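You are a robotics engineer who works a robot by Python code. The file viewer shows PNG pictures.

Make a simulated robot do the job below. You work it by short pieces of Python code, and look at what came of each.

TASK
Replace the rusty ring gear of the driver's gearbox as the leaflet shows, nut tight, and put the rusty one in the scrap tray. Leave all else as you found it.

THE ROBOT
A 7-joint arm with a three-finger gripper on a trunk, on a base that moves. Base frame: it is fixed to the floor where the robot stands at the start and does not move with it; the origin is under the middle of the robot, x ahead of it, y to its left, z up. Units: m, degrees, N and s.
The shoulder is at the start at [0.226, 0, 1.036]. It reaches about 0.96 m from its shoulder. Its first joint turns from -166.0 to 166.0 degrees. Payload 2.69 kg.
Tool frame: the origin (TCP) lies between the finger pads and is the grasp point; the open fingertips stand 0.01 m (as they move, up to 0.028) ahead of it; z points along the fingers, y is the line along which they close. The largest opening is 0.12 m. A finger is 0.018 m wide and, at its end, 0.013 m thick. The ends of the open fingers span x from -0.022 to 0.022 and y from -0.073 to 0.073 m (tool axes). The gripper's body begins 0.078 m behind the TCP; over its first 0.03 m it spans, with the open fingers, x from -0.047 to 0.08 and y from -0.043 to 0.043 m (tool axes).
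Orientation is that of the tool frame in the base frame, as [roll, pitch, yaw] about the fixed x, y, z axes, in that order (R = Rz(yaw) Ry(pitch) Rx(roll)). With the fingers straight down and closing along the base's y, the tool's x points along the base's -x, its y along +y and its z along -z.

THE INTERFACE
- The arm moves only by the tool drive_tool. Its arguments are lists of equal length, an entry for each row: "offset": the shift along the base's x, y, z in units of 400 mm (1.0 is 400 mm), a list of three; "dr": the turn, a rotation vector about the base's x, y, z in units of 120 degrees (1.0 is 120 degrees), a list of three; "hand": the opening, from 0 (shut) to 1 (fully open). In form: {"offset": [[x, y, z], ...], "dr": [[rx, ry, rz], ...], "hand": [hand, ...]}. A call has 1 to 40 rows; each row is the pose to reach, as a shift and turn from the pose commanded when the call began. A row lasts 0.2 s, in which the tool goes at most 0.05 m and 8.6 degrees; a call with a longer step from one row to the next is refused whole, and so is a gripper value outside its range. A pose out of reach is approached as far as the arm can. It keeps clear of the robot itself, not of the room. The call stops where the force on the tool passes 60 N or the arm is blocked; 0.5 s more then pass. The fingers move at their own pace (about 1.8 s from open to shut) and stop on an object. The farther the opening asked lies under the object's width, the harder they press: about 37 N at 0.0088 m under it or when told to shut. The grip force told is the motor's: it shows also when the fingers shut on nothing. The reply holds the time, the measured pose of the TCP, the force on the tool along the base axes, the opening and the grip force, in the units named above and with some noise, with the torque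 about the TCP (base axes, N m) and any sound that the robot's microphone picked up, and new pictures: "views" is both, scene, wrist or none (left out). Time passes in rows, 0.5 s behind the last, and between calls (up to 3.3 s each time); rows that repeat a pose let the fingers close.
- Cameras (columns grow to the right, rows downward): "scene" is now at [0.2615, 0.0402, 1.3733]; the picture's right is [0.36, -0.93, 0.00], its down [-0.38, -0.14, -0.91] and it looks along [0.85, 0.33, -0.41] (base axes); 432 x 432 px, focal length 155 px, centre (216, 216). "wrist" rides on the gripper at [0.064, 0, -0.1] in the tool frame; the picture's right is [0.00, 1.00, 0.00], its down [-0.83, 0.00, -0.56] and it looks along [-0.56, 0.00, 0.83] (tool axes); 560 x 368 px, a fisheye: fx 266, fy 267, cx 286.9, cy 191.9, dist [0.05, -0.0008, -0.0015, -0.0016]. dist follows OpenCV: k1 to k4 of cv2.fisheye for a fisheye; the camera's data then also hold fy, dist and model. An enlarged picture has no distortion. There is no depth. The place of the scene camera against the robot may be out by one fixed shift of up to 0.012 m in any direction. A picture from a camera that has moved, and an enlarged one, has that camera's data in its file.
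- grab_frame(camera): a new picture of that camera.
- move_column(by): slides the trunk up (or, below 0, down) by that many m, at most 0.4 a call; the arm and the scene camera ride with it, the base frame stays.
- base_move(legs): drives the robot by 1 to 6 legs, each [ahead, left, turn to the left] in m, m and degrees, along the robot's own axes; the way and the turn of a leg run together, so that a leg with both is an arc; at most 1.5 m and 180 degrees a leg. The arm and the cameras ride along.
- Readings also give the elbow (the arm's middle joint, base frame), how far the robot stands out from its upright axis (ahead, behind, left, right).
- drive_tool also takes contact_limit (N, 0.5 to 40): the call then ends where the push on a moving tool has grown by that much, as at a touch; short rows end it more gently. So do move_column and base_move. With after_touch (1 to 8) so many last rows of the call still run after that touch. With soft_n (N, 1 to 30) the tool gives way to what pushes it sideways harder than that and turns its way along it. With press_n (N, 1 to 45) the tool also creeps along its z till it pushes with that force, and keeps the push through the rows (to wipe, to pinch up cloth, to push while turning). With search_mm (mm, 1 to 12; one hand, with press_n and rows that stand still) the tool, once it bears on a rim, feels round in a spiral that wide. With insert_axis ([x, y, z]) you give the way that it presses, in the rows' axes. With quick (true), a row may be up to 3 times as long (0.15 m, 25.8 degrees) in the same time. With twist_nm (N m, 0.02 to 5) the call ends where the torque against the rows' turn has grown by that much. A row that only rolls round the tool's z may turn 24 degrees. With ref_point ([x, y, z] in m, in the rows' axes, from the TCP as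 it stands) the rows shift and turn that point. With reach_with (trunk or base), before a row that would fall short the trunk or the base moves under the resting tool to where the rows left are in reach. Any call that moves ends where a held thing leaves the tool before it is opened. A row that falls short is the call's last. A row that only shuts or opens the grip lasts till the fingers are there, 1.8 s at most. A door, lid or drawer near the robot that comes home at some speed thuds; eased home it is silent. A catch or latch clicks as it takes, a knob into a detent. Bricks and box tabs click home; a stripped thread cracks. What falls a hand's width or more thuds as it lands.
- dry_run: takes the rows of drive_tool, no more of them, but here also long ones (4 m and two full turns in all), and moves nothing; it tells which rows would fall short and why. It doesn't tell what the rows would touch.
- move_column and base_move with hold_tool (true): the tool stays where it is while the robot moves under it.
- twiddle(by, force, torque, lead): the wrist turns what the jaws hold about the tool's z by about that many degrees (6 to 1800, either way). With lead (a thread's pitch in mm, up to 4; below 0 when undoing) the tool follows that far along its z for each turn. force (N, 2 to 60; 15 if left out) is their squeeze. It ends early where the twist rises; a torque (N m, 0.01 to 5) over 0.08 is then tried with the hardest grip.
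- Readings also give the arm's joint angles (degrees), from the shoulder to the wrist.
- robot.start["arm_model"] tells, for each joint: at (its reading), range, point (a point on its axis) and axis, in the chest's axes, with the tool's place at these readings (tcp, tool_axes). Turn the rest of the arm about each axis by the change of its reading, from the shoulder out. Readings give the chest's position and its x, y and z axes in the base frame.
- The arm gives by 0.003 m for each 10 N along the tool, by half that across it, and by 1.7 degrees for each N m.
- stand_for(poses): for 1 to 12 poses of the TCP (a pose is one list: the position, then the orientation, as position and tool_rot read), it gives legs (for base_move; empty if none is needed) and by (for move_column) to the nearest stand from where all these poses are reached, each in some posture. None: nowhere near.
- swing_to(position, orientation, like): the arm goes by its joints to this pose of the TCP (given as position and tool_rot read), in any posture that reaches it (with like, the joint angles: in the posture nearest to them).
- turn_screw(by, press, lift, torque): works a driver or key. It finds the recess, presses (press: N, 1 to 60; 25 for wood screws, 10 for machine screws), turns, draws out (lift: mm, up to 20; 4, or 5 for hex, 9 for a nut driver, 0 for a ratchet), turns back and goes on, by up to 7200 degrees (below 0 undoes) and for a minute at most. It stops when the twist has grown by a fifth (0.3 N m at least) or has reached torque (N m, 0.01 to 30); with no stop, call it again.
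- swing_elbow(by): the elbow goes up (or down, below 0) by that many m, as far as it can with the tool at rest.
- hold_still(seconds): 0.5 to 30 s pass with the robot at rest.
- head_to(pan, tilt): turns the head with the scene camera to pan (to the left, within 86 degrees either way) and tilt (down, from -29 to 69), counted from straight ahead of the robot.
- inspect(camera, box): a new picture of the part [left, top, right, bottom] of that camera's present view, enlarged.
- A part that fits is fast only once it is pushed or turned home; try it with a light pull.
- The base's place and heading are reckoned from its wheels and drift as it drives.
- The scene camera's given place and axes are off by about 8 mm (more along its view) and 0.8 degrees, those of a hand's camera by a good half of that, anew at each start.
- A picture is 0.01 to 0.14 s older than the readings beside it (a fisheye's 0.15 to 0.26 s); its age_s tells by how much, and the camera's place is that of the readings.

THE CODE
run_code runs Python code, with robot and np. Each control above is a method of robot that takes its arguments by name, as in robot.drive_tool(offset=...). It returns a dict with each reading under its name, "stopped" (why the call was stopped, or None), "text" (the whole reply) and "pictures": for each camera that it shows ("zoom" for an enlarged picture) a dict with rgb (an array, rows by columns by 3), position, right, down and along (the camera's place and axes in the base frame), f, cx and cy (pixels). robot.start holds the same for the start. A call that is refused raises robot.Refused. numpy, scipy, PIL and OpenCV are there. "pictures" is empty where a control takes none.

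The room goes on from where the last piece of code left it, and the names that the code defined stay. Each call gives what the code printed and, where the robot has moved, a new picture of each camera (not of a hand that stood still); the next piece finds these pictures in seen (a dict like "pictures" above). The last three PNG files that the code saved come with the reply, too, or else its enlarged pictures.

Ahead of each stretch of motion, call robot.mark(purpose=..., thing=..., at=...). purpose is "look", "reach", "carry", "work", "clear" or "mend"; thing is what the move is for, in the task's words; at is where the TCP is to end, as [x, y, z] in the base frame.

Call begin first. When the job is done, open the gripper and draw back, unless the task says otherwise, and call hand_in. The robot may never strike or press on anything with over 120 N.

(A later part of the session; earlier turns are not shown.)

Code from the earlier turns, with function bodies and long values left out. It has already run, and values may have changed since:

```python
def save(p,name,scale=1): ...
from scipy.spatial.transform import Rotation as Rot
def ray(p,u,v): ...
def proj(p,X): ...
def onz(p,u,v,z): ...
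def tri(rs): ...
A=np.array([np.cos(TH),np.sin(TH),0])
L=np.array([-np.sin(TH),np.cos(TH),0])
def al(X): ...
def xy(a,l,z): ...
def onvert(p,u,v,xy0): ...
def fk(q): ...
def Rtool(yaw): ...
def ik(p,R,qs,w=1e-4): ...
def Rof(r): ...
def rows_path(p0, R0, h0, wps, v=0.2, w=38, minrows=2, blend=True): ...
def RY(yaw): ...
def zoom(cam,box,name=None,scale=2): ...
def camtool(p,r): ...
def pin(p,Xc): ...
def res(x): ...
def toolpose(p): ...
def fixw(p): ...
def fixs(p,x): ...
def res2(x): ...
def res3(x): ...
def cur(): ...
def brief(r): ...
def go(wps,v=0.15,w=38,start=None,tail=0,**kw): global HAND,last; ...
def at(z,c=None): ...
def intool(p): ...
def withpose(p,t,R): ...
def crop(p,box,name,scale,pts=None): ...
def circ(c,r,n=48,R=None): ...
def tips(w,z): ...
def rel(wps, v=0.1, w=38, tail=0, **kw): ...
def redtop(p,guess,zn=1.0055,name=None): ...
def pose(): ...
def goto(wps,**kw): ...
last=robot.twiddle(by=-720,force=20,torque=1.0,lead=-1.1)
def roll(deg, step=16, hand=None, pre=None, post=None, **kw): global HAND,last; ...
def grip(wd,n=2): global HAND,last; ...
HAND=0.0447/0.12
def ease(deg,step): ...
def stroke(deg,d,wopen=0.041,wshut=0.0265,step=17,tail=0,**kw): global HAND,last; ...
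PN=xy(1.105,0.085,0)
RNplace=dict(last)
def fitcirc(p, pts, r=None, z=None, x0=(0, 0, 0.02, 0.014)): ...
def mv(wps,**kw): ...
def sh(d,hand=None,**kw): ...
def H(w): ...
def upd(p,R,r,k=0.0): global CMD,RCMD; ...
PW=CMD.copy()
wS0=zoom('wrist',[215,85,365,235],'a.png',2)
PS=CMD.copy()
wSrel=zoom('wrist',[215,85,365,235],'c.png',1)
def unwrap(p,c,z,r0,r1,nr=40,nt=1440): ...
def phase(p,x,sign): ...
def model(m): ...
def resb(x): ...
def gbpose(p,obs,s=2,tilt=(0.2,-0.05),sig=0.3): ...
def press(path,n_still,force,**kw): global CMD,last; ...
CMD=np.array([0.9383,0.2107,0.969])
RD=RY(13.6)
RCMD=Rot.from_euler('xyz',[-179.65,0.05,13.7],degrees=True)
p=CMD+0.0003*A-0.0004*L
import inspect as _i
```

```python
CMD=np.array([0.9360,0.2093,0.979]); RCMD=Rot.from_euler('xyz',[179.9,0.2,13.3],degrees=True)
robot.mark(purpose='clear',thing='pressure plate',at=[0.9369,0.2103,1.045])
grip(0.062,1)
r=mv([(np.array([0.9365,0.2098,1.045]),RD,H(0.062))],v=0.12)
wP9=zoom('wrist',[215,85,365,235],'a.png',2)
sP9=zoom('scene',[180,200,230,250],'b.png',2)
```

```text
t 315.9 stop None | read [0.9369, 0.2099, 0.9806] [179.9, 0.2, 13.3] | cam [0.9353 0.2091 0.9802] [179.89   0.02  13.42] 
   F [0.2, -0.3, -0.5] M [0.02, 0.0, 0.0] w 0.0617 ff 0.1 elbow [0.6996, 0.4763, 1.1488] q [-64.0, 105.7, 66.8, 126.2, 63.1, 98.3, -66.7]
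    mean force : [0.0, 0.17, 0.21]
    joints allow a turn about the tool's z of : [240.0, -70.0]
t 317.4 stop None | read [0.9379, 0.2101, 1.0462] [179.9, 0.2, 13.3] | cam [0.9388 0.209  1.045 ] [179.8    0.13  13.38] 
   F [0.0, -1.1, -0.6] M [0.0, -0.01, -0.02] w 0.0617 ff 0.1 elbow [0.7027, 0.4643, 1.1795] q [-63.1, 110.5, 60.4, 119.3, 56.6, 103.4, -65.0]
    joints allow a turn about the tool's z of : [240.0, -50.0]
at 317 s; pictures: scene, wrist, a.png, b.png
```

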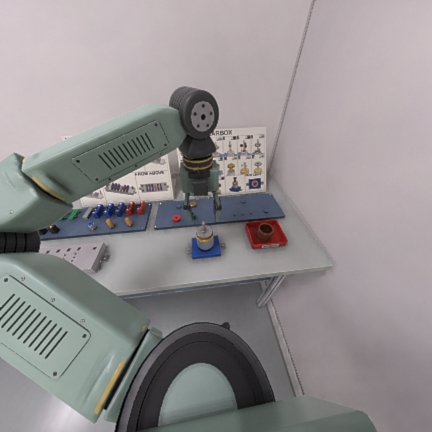

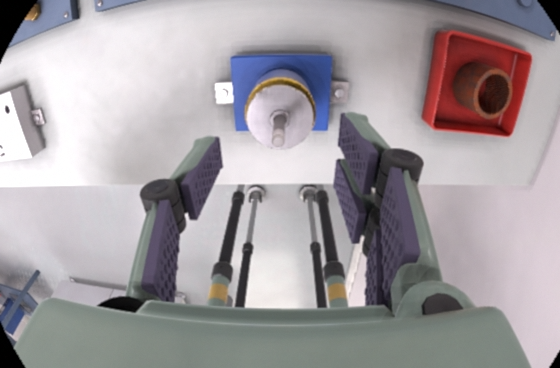

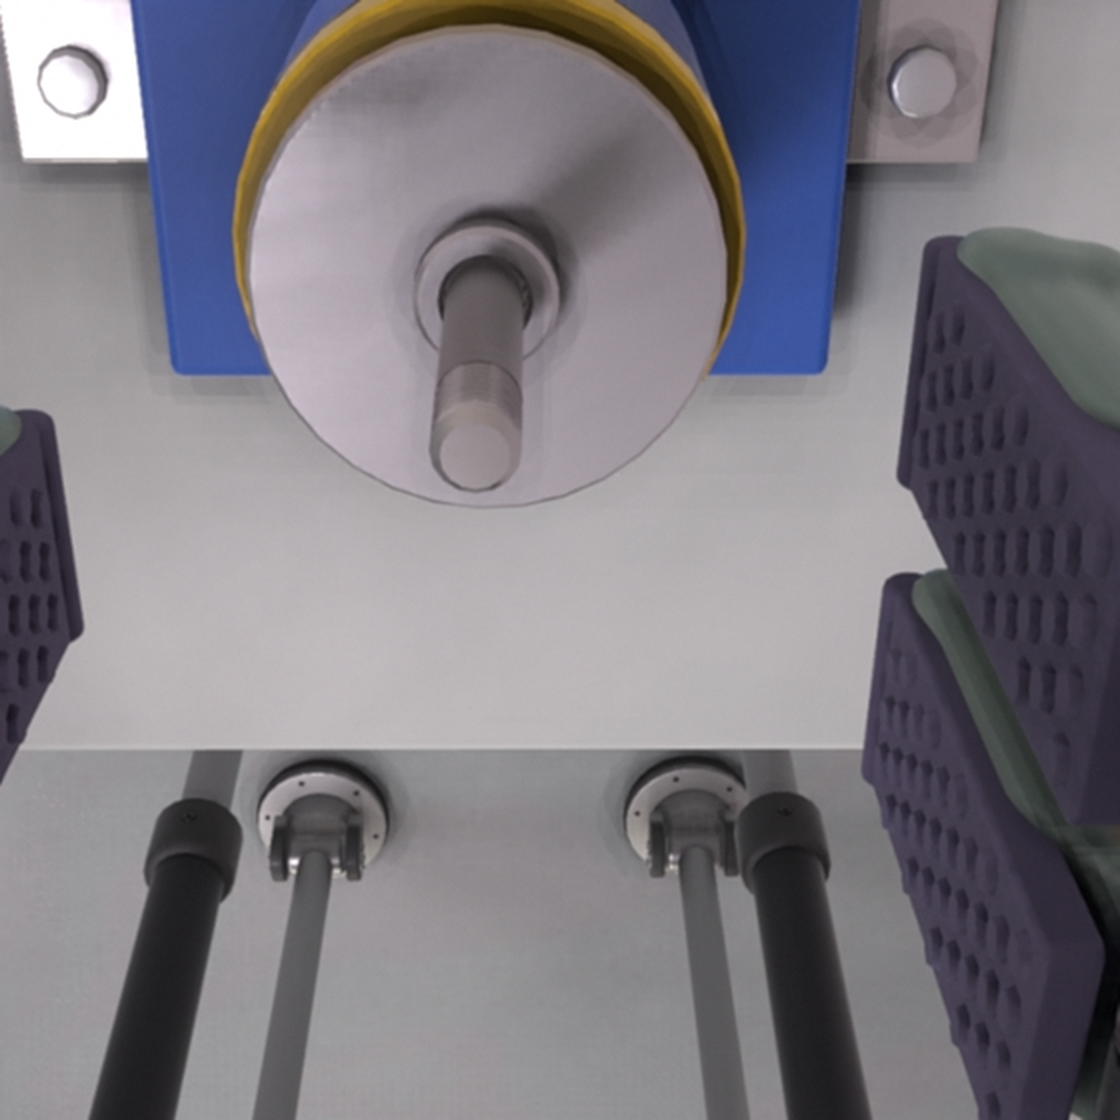

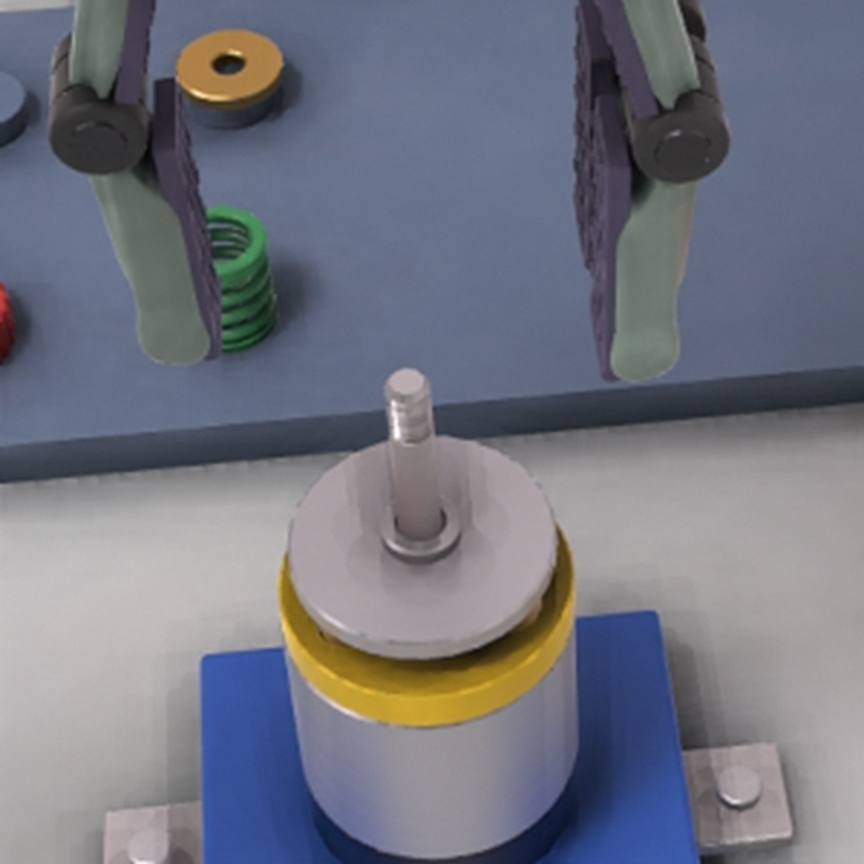

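```python
robot.mark(purpose='reach',thing='spring',at=[PS[0],PS[1],0.9128])
r=mv([(np.array([0.985,0.2375,1.043]),RD,H(0.05)),(np.array([PS[0]-0.01,PS[1]-0.006,0.995]),RD,H(0.036)),(at(0.94,PS),RD,H(0.036))],v=0.18)
wS3=zoom('wrist',[215,85,365,235],'a.png',2)
save(wSrel,'b.png',2)
```

```text
t 319.7 stop None | read [1.0686, 0.2853, 0.9413] [-179.9, -0.1, 13.2] | cam [1.0667 0.2835 0.9398] [-179.97   -0.23   13.59] 
   F [0.1, -0.6, -0.4] M [0.01, 0.0, -0.05] w 0.0362 ff 0.0 elbow [0.7576, 0.4604, 1.1144] q [-54.7, 101.8, 78.8, 101.8, 76.1, 98.3, -48.5]
    joints allow a turn about the tool's z of : [220.0, -130.0]
at 320 s; pictures: scene, wrist, a.png, b.png
```

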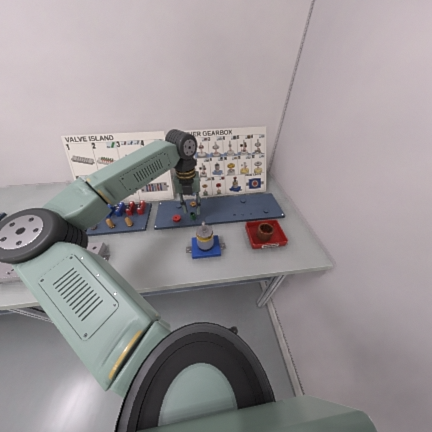

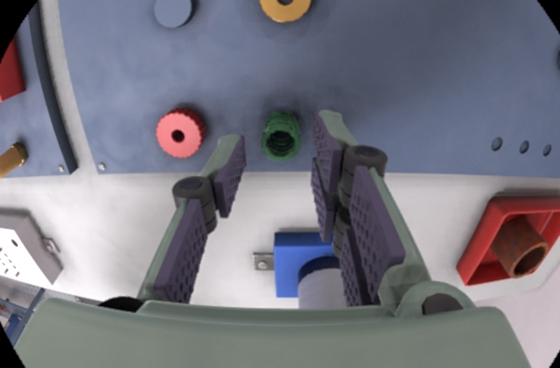

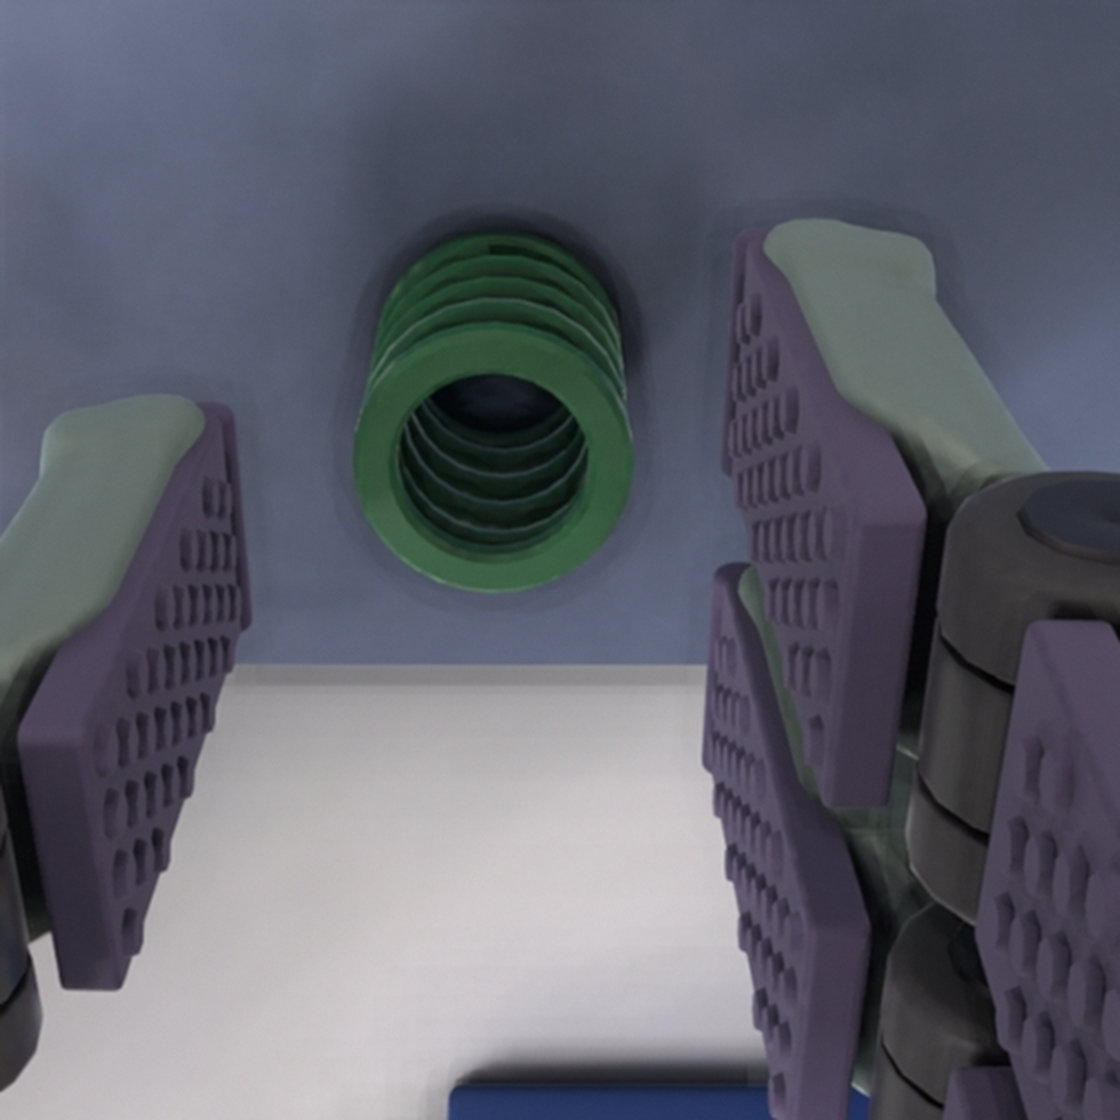

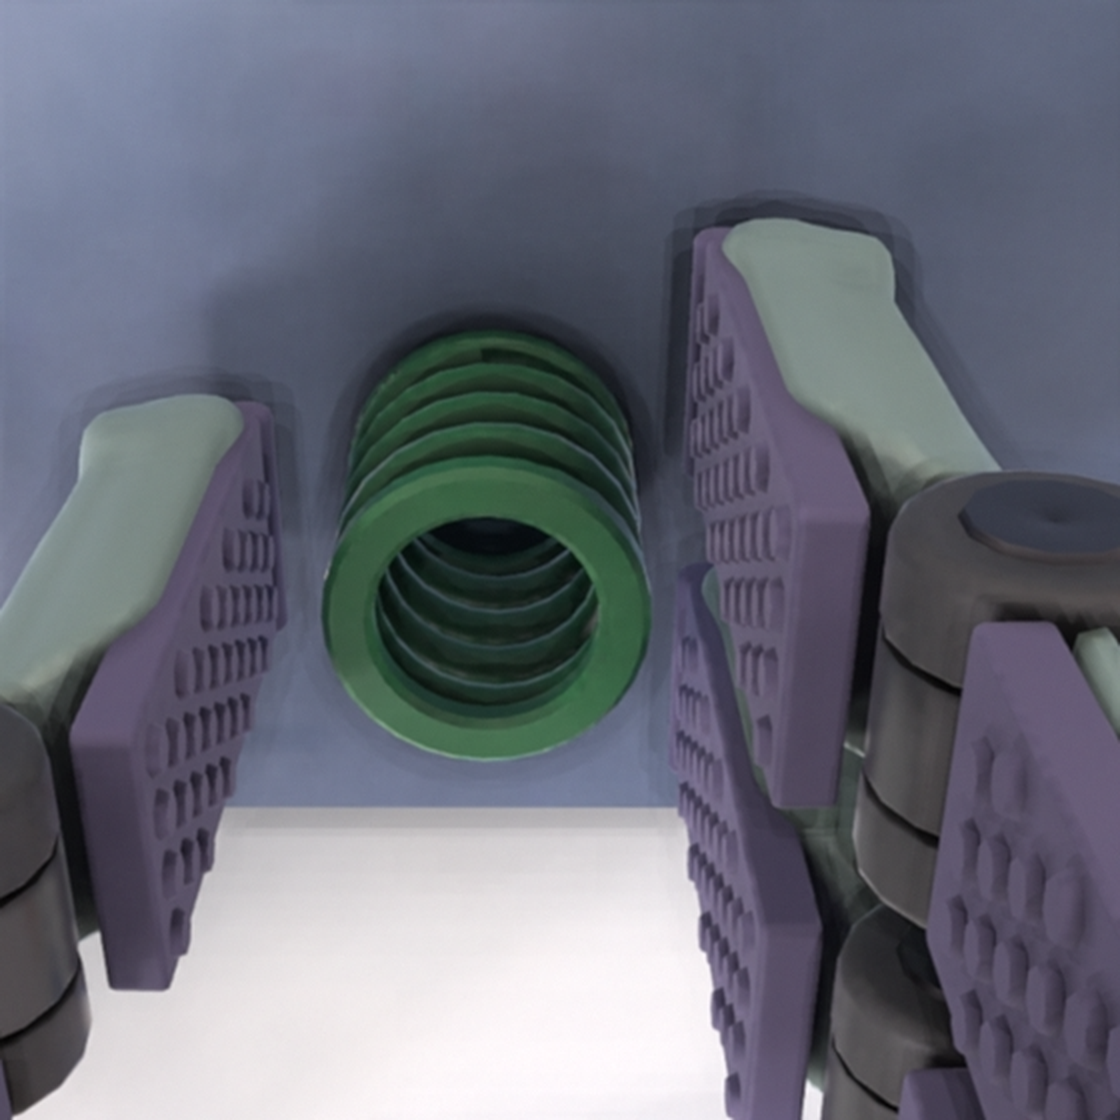

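```python
c0,e0=fitcirc(intool(wSrel),np.array([(322,610),(651,605),(487,457),(487,762)])/2,r=0.011,x0=(0,0,0.012,0.011))
c1,e1=fitcirc(intool(wS3),np.array([(353,460),(634,455),(494,323),(494,593)])/2,r=0.011,x0=(0,0,0.04,0.011))
print(c0,e0,c1,e1)
```

```text
[0.003  0.001  0.0057 0.011 ] 0.22741964447695398 [0.0028 0.0009 0.0316 0.011 ] 0.14584877452034245
at 320 s; pictures: none, as the robot has not moved
```

```python
r=mv([(at(0.9132,PS),RD,H(0.033))],v=0.06)
r=grip(0.0175,2)
wS4=zoom('wrist',[215,85,365,235],'a.png',2)
```

```text
t 321.1 stop None | read [1.0682, 0.2851, 0.9138] [-179.9, -0.1, 13.6] | cam [1.0677 0.2829 0.9132] [-179.99   -0.22   13.76] 
   F [0.6, 0.1, 0.7] M [0.0, 0.02, -0.01] w 0.0342 ff 0.0 elbow [0.7585, 0.4637, 1.1018] q [-54.9, 100.0, 81.2, 103.3, 78.3, 96.2, -49.3]
    joints allow a turn about the tool's z of : [220.0, -130.0]
t 322.3 stop None | read [1.0682, 0.285, 0.9137] [-179.9, -0.1, 13.6] | cam [1.0677 0.2828 0.9132] [-179.99   -0.22   13.76] 
   F [-0.4, 0.7, 0.4] M [0.0, -0.01, -0.02] w 0.022 ff 14.6 elbow [0.7585, 0.4637, 1.1018] q [-54.9, 100.0, 81.2, 103.3, 78.3, 96.2, -49.3]
    mean force : [-0.11, 0.26, 0.02]
    joints allow a turn about the tool's z of : [220.0, -130.0]
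at 322 s; pictures: scene, wrist, a.png
```

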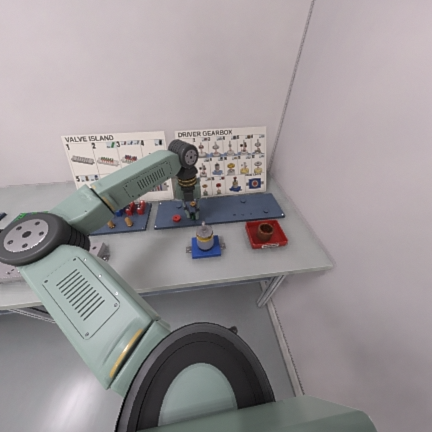

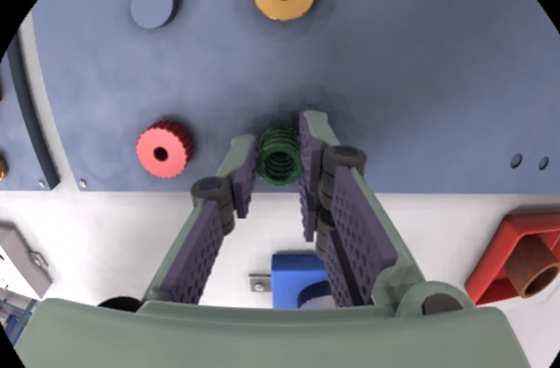

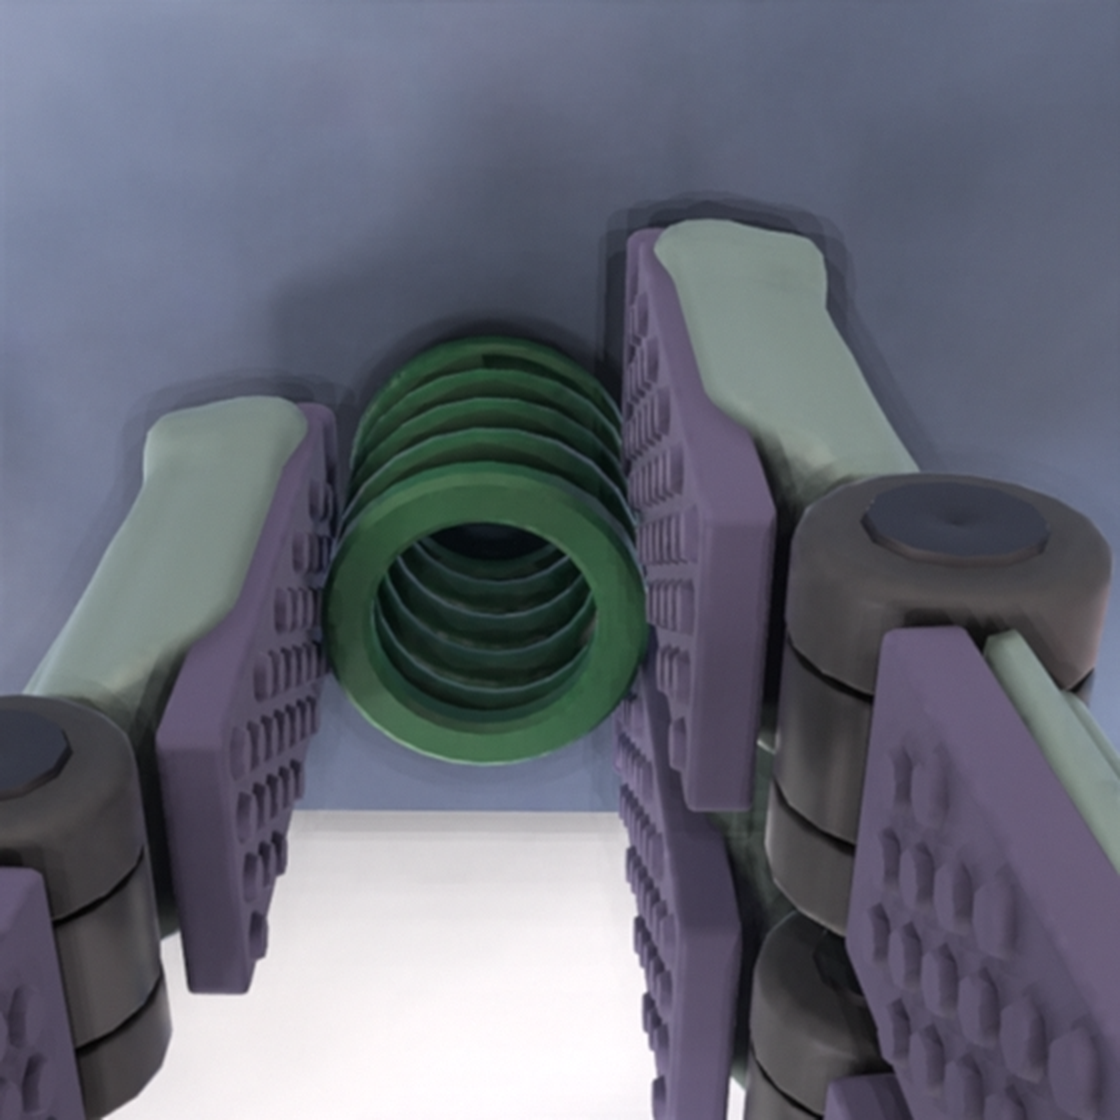

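```python
SH=np.array([0.9369,0.2103])
robot.mark(purpose='carry',thing='spring',at=[0.9369,0.2103,0.999])
r=mv([(at(0.97,PS),RD,HAND),(np.array([1.03,0.263,1.045]),RD,HAND),(np.array([0.96,0.2235,1.062]),RD,HAND),(at(1.056,SH),RD,HAND)],v=0.18,tail=0)
r=mv([(at(1.046,SH),RD,HAND)],v=0.03)
wS5=zoom('wrist',[215,85,365,235],'a.png',2)
save(wS0,'b.png',2)
s5=zoom('scene',[180,190,230,240],'c.png',2)
```

```text
t 324.7 stop None | read [0.9374, 0.2085, 1.0551] [-179.9, -0.1, 13.6] | cam [0.937  0.2079 1.0568] [-179.91   -0.18   13.83] 
   F [-0.1, -0.4, 0.1] M [-0.01, -0.02, 0.0] w 0.022 ff 14.6 elbow [0.7021, 0.4602, 1.183] q [-62.9, 111.3, 59.3, 118.6, 55.9, 104.1, -65.4]
    joints allow a turn about the tool's z of : [240.0, -40.0]
t 325.4 stop None | read [0.9385, 0.2108, 1.047] [-179.9, -0.1, 13.6] | cam [0.9371 0.21   1.0461] [-179.91   -0.24   13.69] 
   F [-0.9, -0.2, 0.8] M [0.03, 0.01, -0.01] w 0.022 ff 14.1 elbow [0.7017, 0.4617, 1.181] q [-63.2, 110.6, 60.2, 119.5, 56.7, 103.5, -65.4]
    joints allow a turn about the tool's z of : [240.0, -50.0]
at 325 s; pictures: scene, wrist, a.png, b.png, c.png
```

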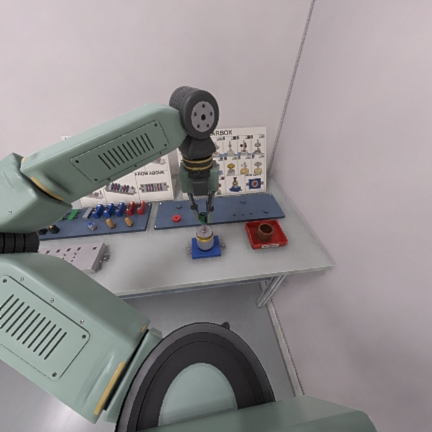

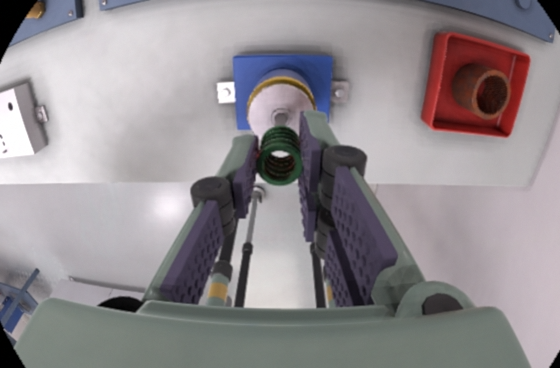

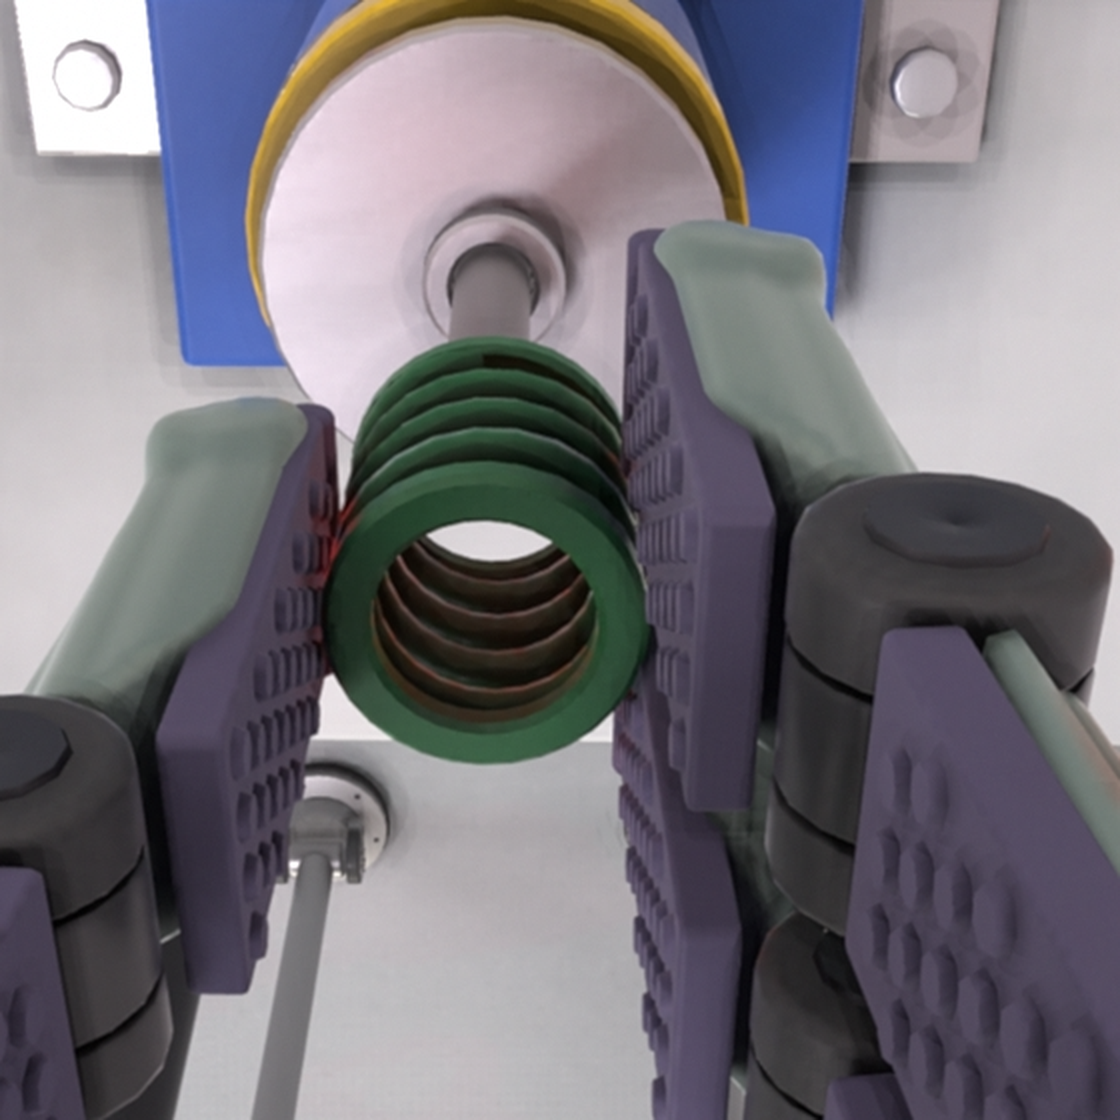

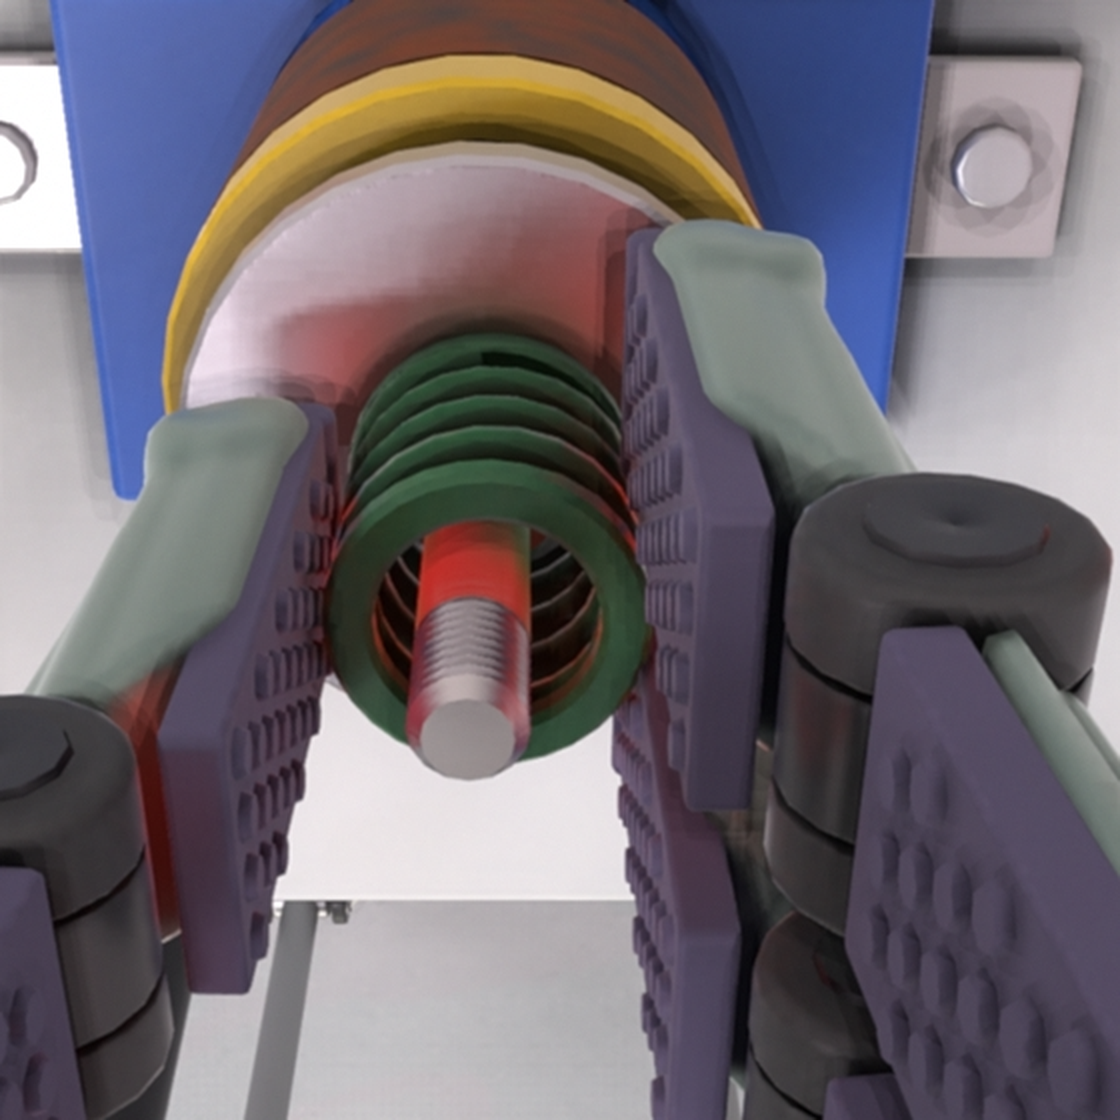

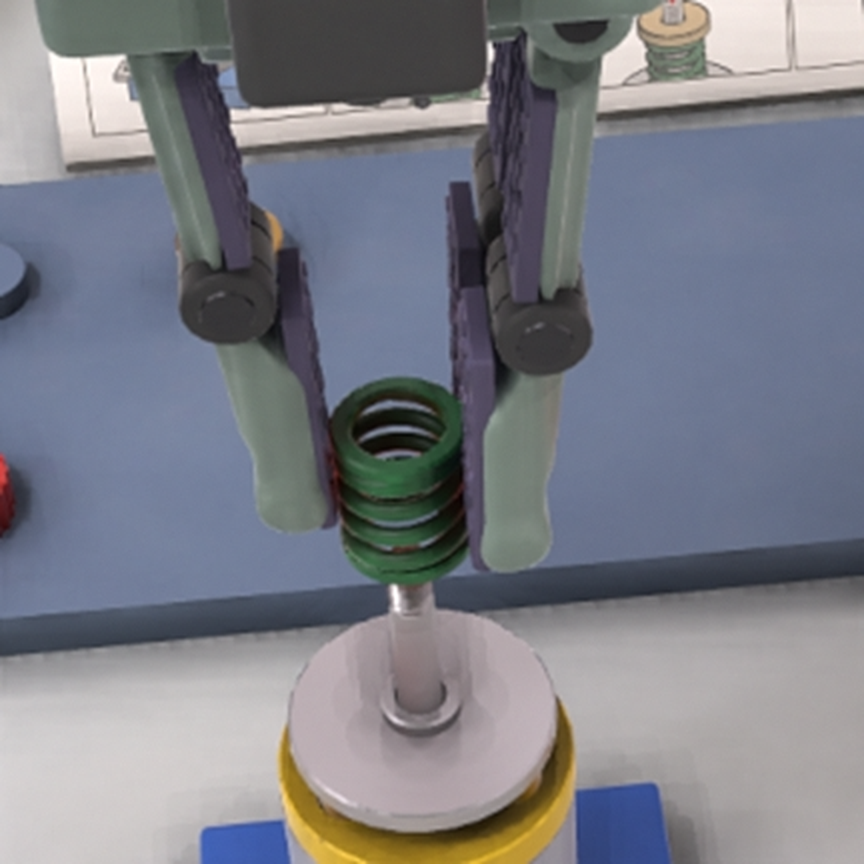

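```python
r=mv([(at(1.006,SH),RD,HAND)],v=0.025,contact_limit=2.5)
wS6=zoom('wrist',[215,85,365,235],'a.png',2)
s6=zoom('scene',[187,218,223,254],'c.png',2)
```

```text
t 327.8 stop None | read [0.9379, 0.2101, 1.0078] [-179.9, -0.1, 13.6] | cam [0.9386 0.2103 1.008 ] [-179.91   -0.2    13.73] 
   F [-0.1, -0.1, -0.7] M [-0.03, -0.01, -0.01] w 0.022 ff 14.1 elbow [0.698, 0.472, 1.1627] q [-63.9, 108.0, 64.0, 123.6, 60.4, 100.2, -66.0]
    joints allow a turn about the tool's z of : [240.0, -60.0]
at 328 s; pictures: scene, wrist, a.png, c.png
```

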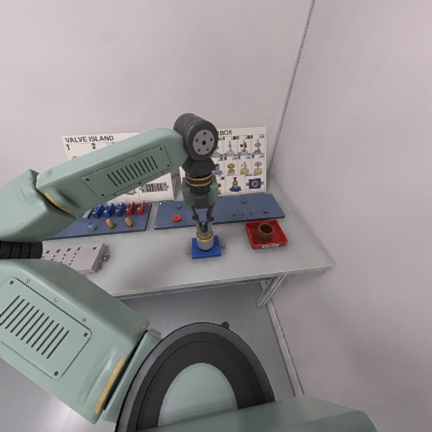

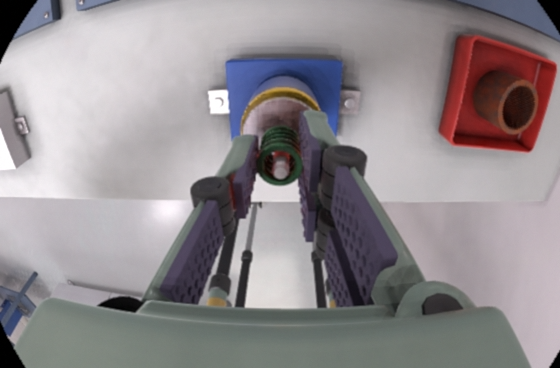

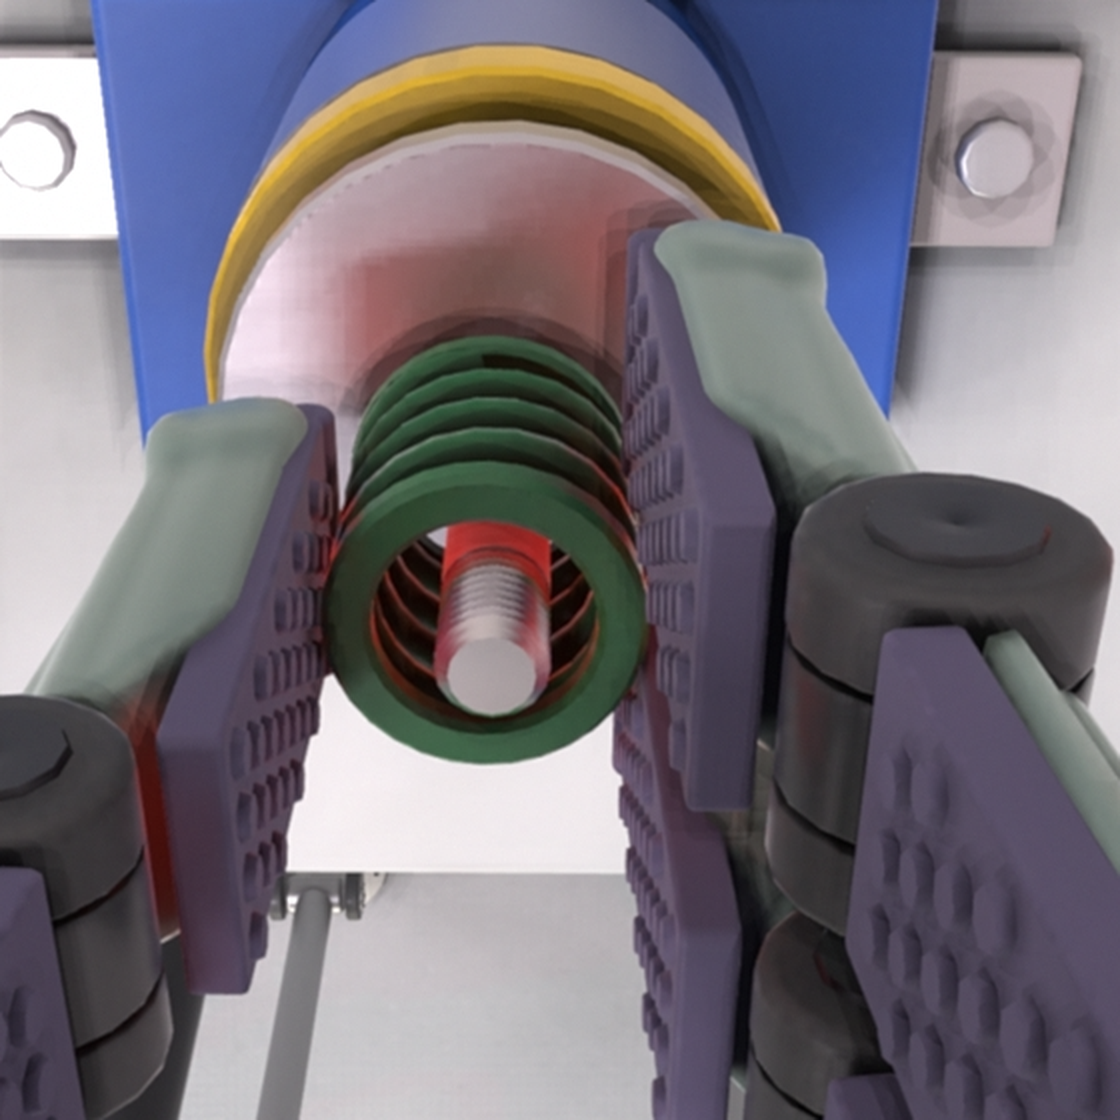

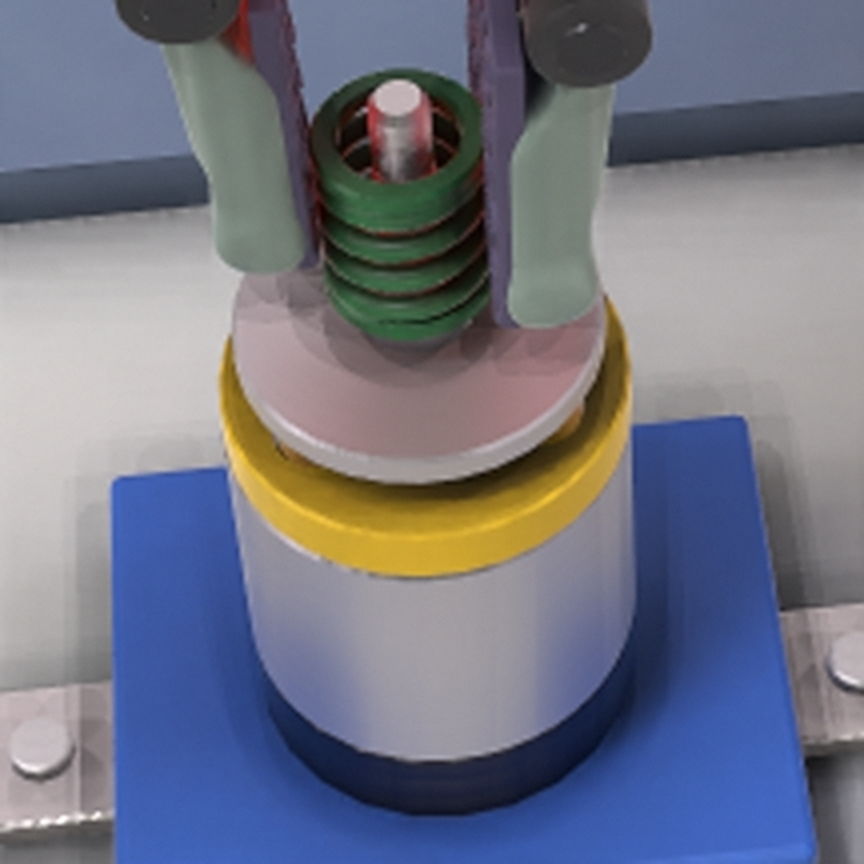

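```python
p=intool(wS6)
for zt in (0.0057,0.008,0.011):
    c,e=fitcirc(p,np.array([(327,615),(647,612),(487,462),(487,764)])/2,z=zt,x0=(0,0,zt,0.011))
    print('spring top',zt,c,e, 'bottom ring far edge', onz(p,490/2,337/2,zt+0.027))
for zt in (0.002,0.004,0.006):
    print('shaft top',zt,onz(p,491/2,675/2,zt), 'orig',onz(intool(wS0),467/2,738/2,zt-0.009))
for zt in (0.044,0.046,0.048):
    c,e=fitcirc(p,np.array([(222,370),(260,262),(340,180),(495,137),(600,160),(680,215)])/2,z=zt,x0=(0,0,zt,0.024)); print('plate',c,e)
```

```text
spring top 0.0057 [0.0028 0.001  0.0057 0.0108] 0.33374609442066505 bottom ring far edge [0.0124 0.0007 0.0327]
spring top 0.008 [0.0016 0.001  0.008  0.011 ] 0.34086542290383964 bottom ring far edge [0.0116 0.0006 0.035 ]
spring top 0.011 [-0.      0.0009  0.011   0.0113] 0.35015193688877655 bottom ring far edge [0.0106 0.0006 0.038 ]
shaft top 0.002 [0.0008 0.0013 0.002 ] orig [ 0.0015  0.0001 -0.007 ]
shaft top 0.004 [-0.0003  0.0013  0.004 ] orig [ 0.0003  0.     -0.005 ]
shaft top 0.006 [-0.0015  0.0012  0.006 ] orig [-0.0009 -0.0001 -0.003 ]
plate [0.0018 0.0004 0.044  0.0223] 0.09918813040849656
plate [0.001  0.0004 0.046  0.0226] 0.10054574828196813
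plate [0.0002 0.0003 0.048  0.0229] 0.10190335982257145
at 328 s; pictures: none, as the robot has not moved
```

```python
c=at(1.003,SH)-0.0008*A-0.0002*L
r=mv([(c,RD,HAND),(np.array([c[0],c[1],0.995]),RD,HAND)],v=0.008,contact_limit=2.0)
wS7=zoom('wrist',[215,85,365,235],'a.png',2)
s7=zoom('scene',[187,218,223,254],'c.png',2)
```

```text
t 329.9 stop stopped in row 8: the force on the tool changed by as much as was asked; the commanded pose now lies on the row's line, as far along as the tool got | read [0.9362, 0.2109, 0.9994] [-179.9, -0.1, 13.6] | cam [0.9357 0.2093 0.9999] [-179.99   -0.23   13.75] 
   F [-0.3, 0.2, 0.7] M [0.01, 0.02, -0.01] w 0.022 ff 14.4 elbow [0.6996, 0.472, 1.1593] q [-64.2, 107.5, 64.7, 124.6, 61.1, 99.4, -66.4]
    joints allow a turn about the tool's z of : [240.0, -60.0]
    stopped in row 8 : the force on the tool changed by as much as was asked; the commanded pose now lies on the row's line, as far along as the tool got
at 330 s; pictures: scene, wrist, a.png, c.png
```

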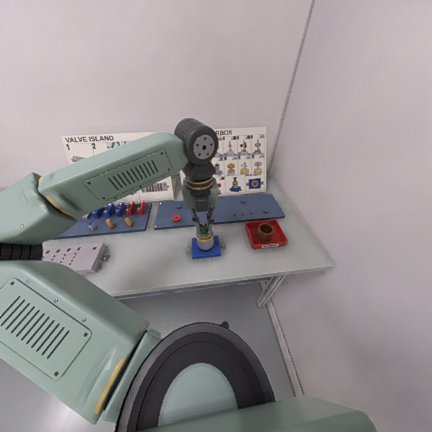

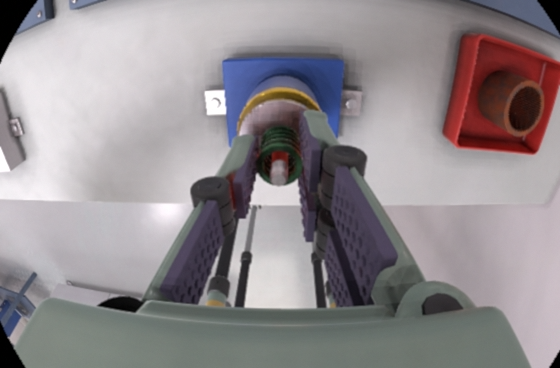

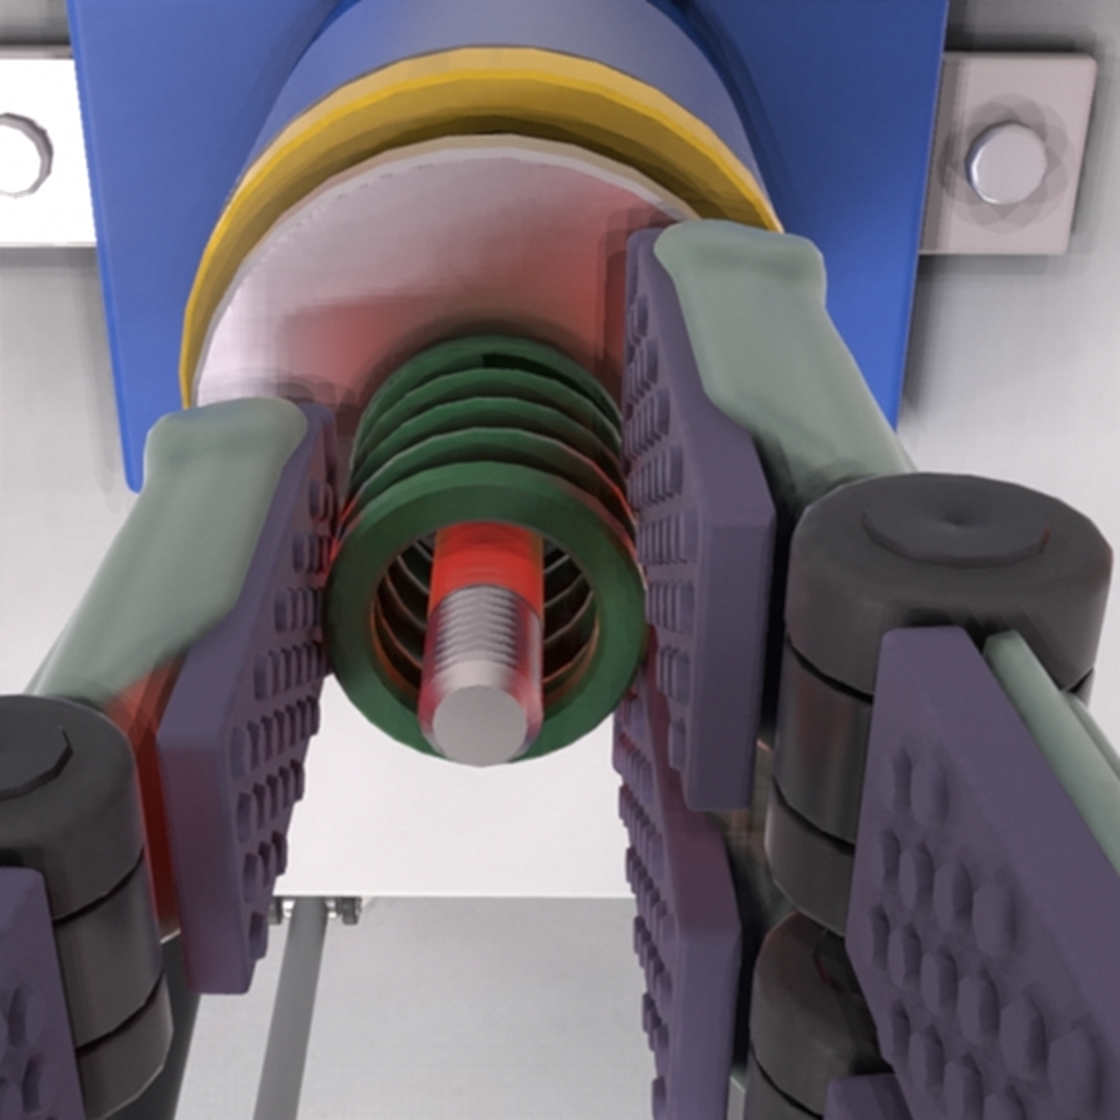

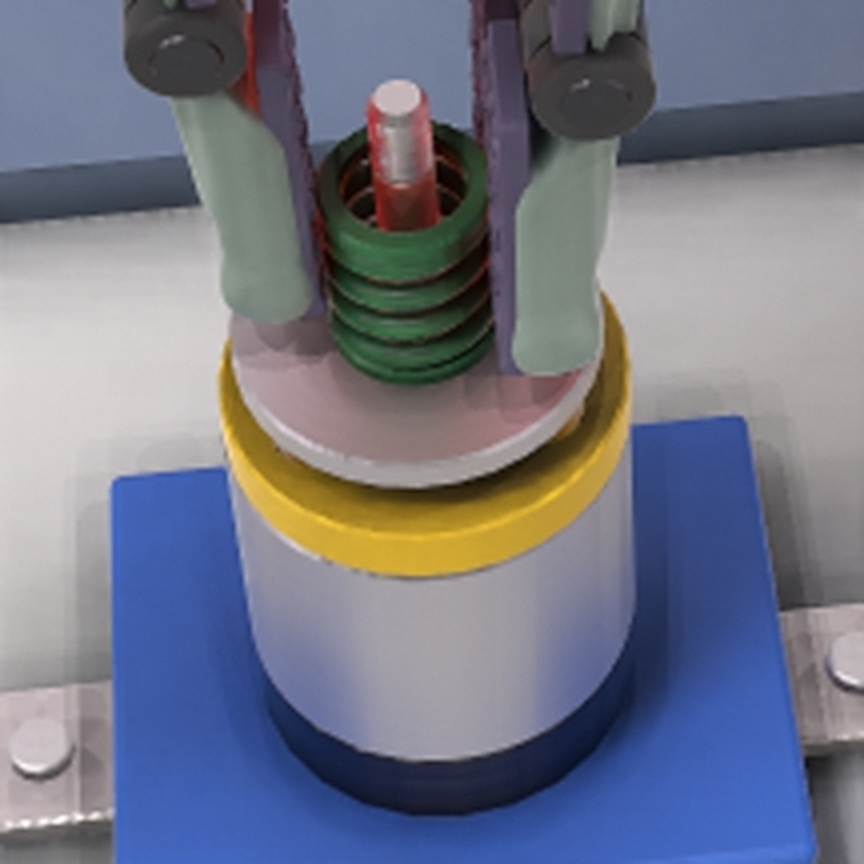

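```python
robot.mark(purpose='clear',thing='spring',at=[CMD[0],CMD[1],1.043])
grip(0.034,1)
wS8=zoom('wrist',[215,85,365,235],'b.png',2)
r=mv([(np.array([CMD[0],CMD[1],1.043]),RD,H(0.036))],v=0.12,tail=0)
robot.mark(purpose='reach',thing='washer',at=[PW[0],PW[1],0.9085])
r=mv([(np.array([0.99,0.234,1.045]),RD,H(0.04)),(np.array([PW[0]-0.018,PW[1]-0.008,0.985]),RD,H(0.04)),(at(0.93,PW),RD,H(0.04))],v=0.18)
wW3=zoom('wrist',[215,85,365,235],'a.png',2)
s8=zoom('scene',[187,218,223,254],'c.png',2)
```

```text
t 330.5 stop None | read [0.9374, 0.2111, 1.0] [-179.9, -0.1, 13.6] | cam [0.9376 0.2101 0.9995] [-179.98   -0.17   13.7 ] 
   F [-0.3, -0.3, 0.0] M [0.0, -0.01, 0.0] w 0.0346 ff 0.3 elbow [0.6991, 0.4737, 1.1584] q [-64.0, 107.6, 64.9, 124.5, 61.1, 99.4, -66.3]
    mean force : [0.69, 0.23, 0.19]
    joints allow a turn about the tool's z of : [240.0, -60.0]
t 331.5 stop None | read [0.9391, 0.2111, 1.0442] [180.0, -0.2, 13.7] | cam [0.9372 0.2095 1.0438] [-179.96   -0.32   13.88] 
   F [0.9, 0.5, -0.4] M [-0.01, -0.02, -0.04] w 0.0356 ff 0.4 elbow [0.7036, 0.4636, 1.1829] q [-63.5, 110.8, 60.5, 119.7, 56.8, 102.9, -65.2]
    joints allow a turn about the tool's z of : [240.0, -50.0]
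t 334.0 stop None | read [1.1486, 0.3031, 0.9317] [180.0, 0.0, 13.6] | cam [1.1461 0.304  0.932 ] [179.99  -0.14  13.74] 
   F [-0.5, -0.5, -0.4] M [0.0, -0.01, -0.01] w 0.0397 ff 0.1 elbow [0.8127, 0.4278, 1.1131] q [-44.4, 101.6, 83.4, 82.9, 79.1, 97.8, -39.4]
    joints allow a turn about the tool's z of : [210.0, -140.0]
at 334 s; pictures: scene, wrist, b.png, a.png, c.png
```

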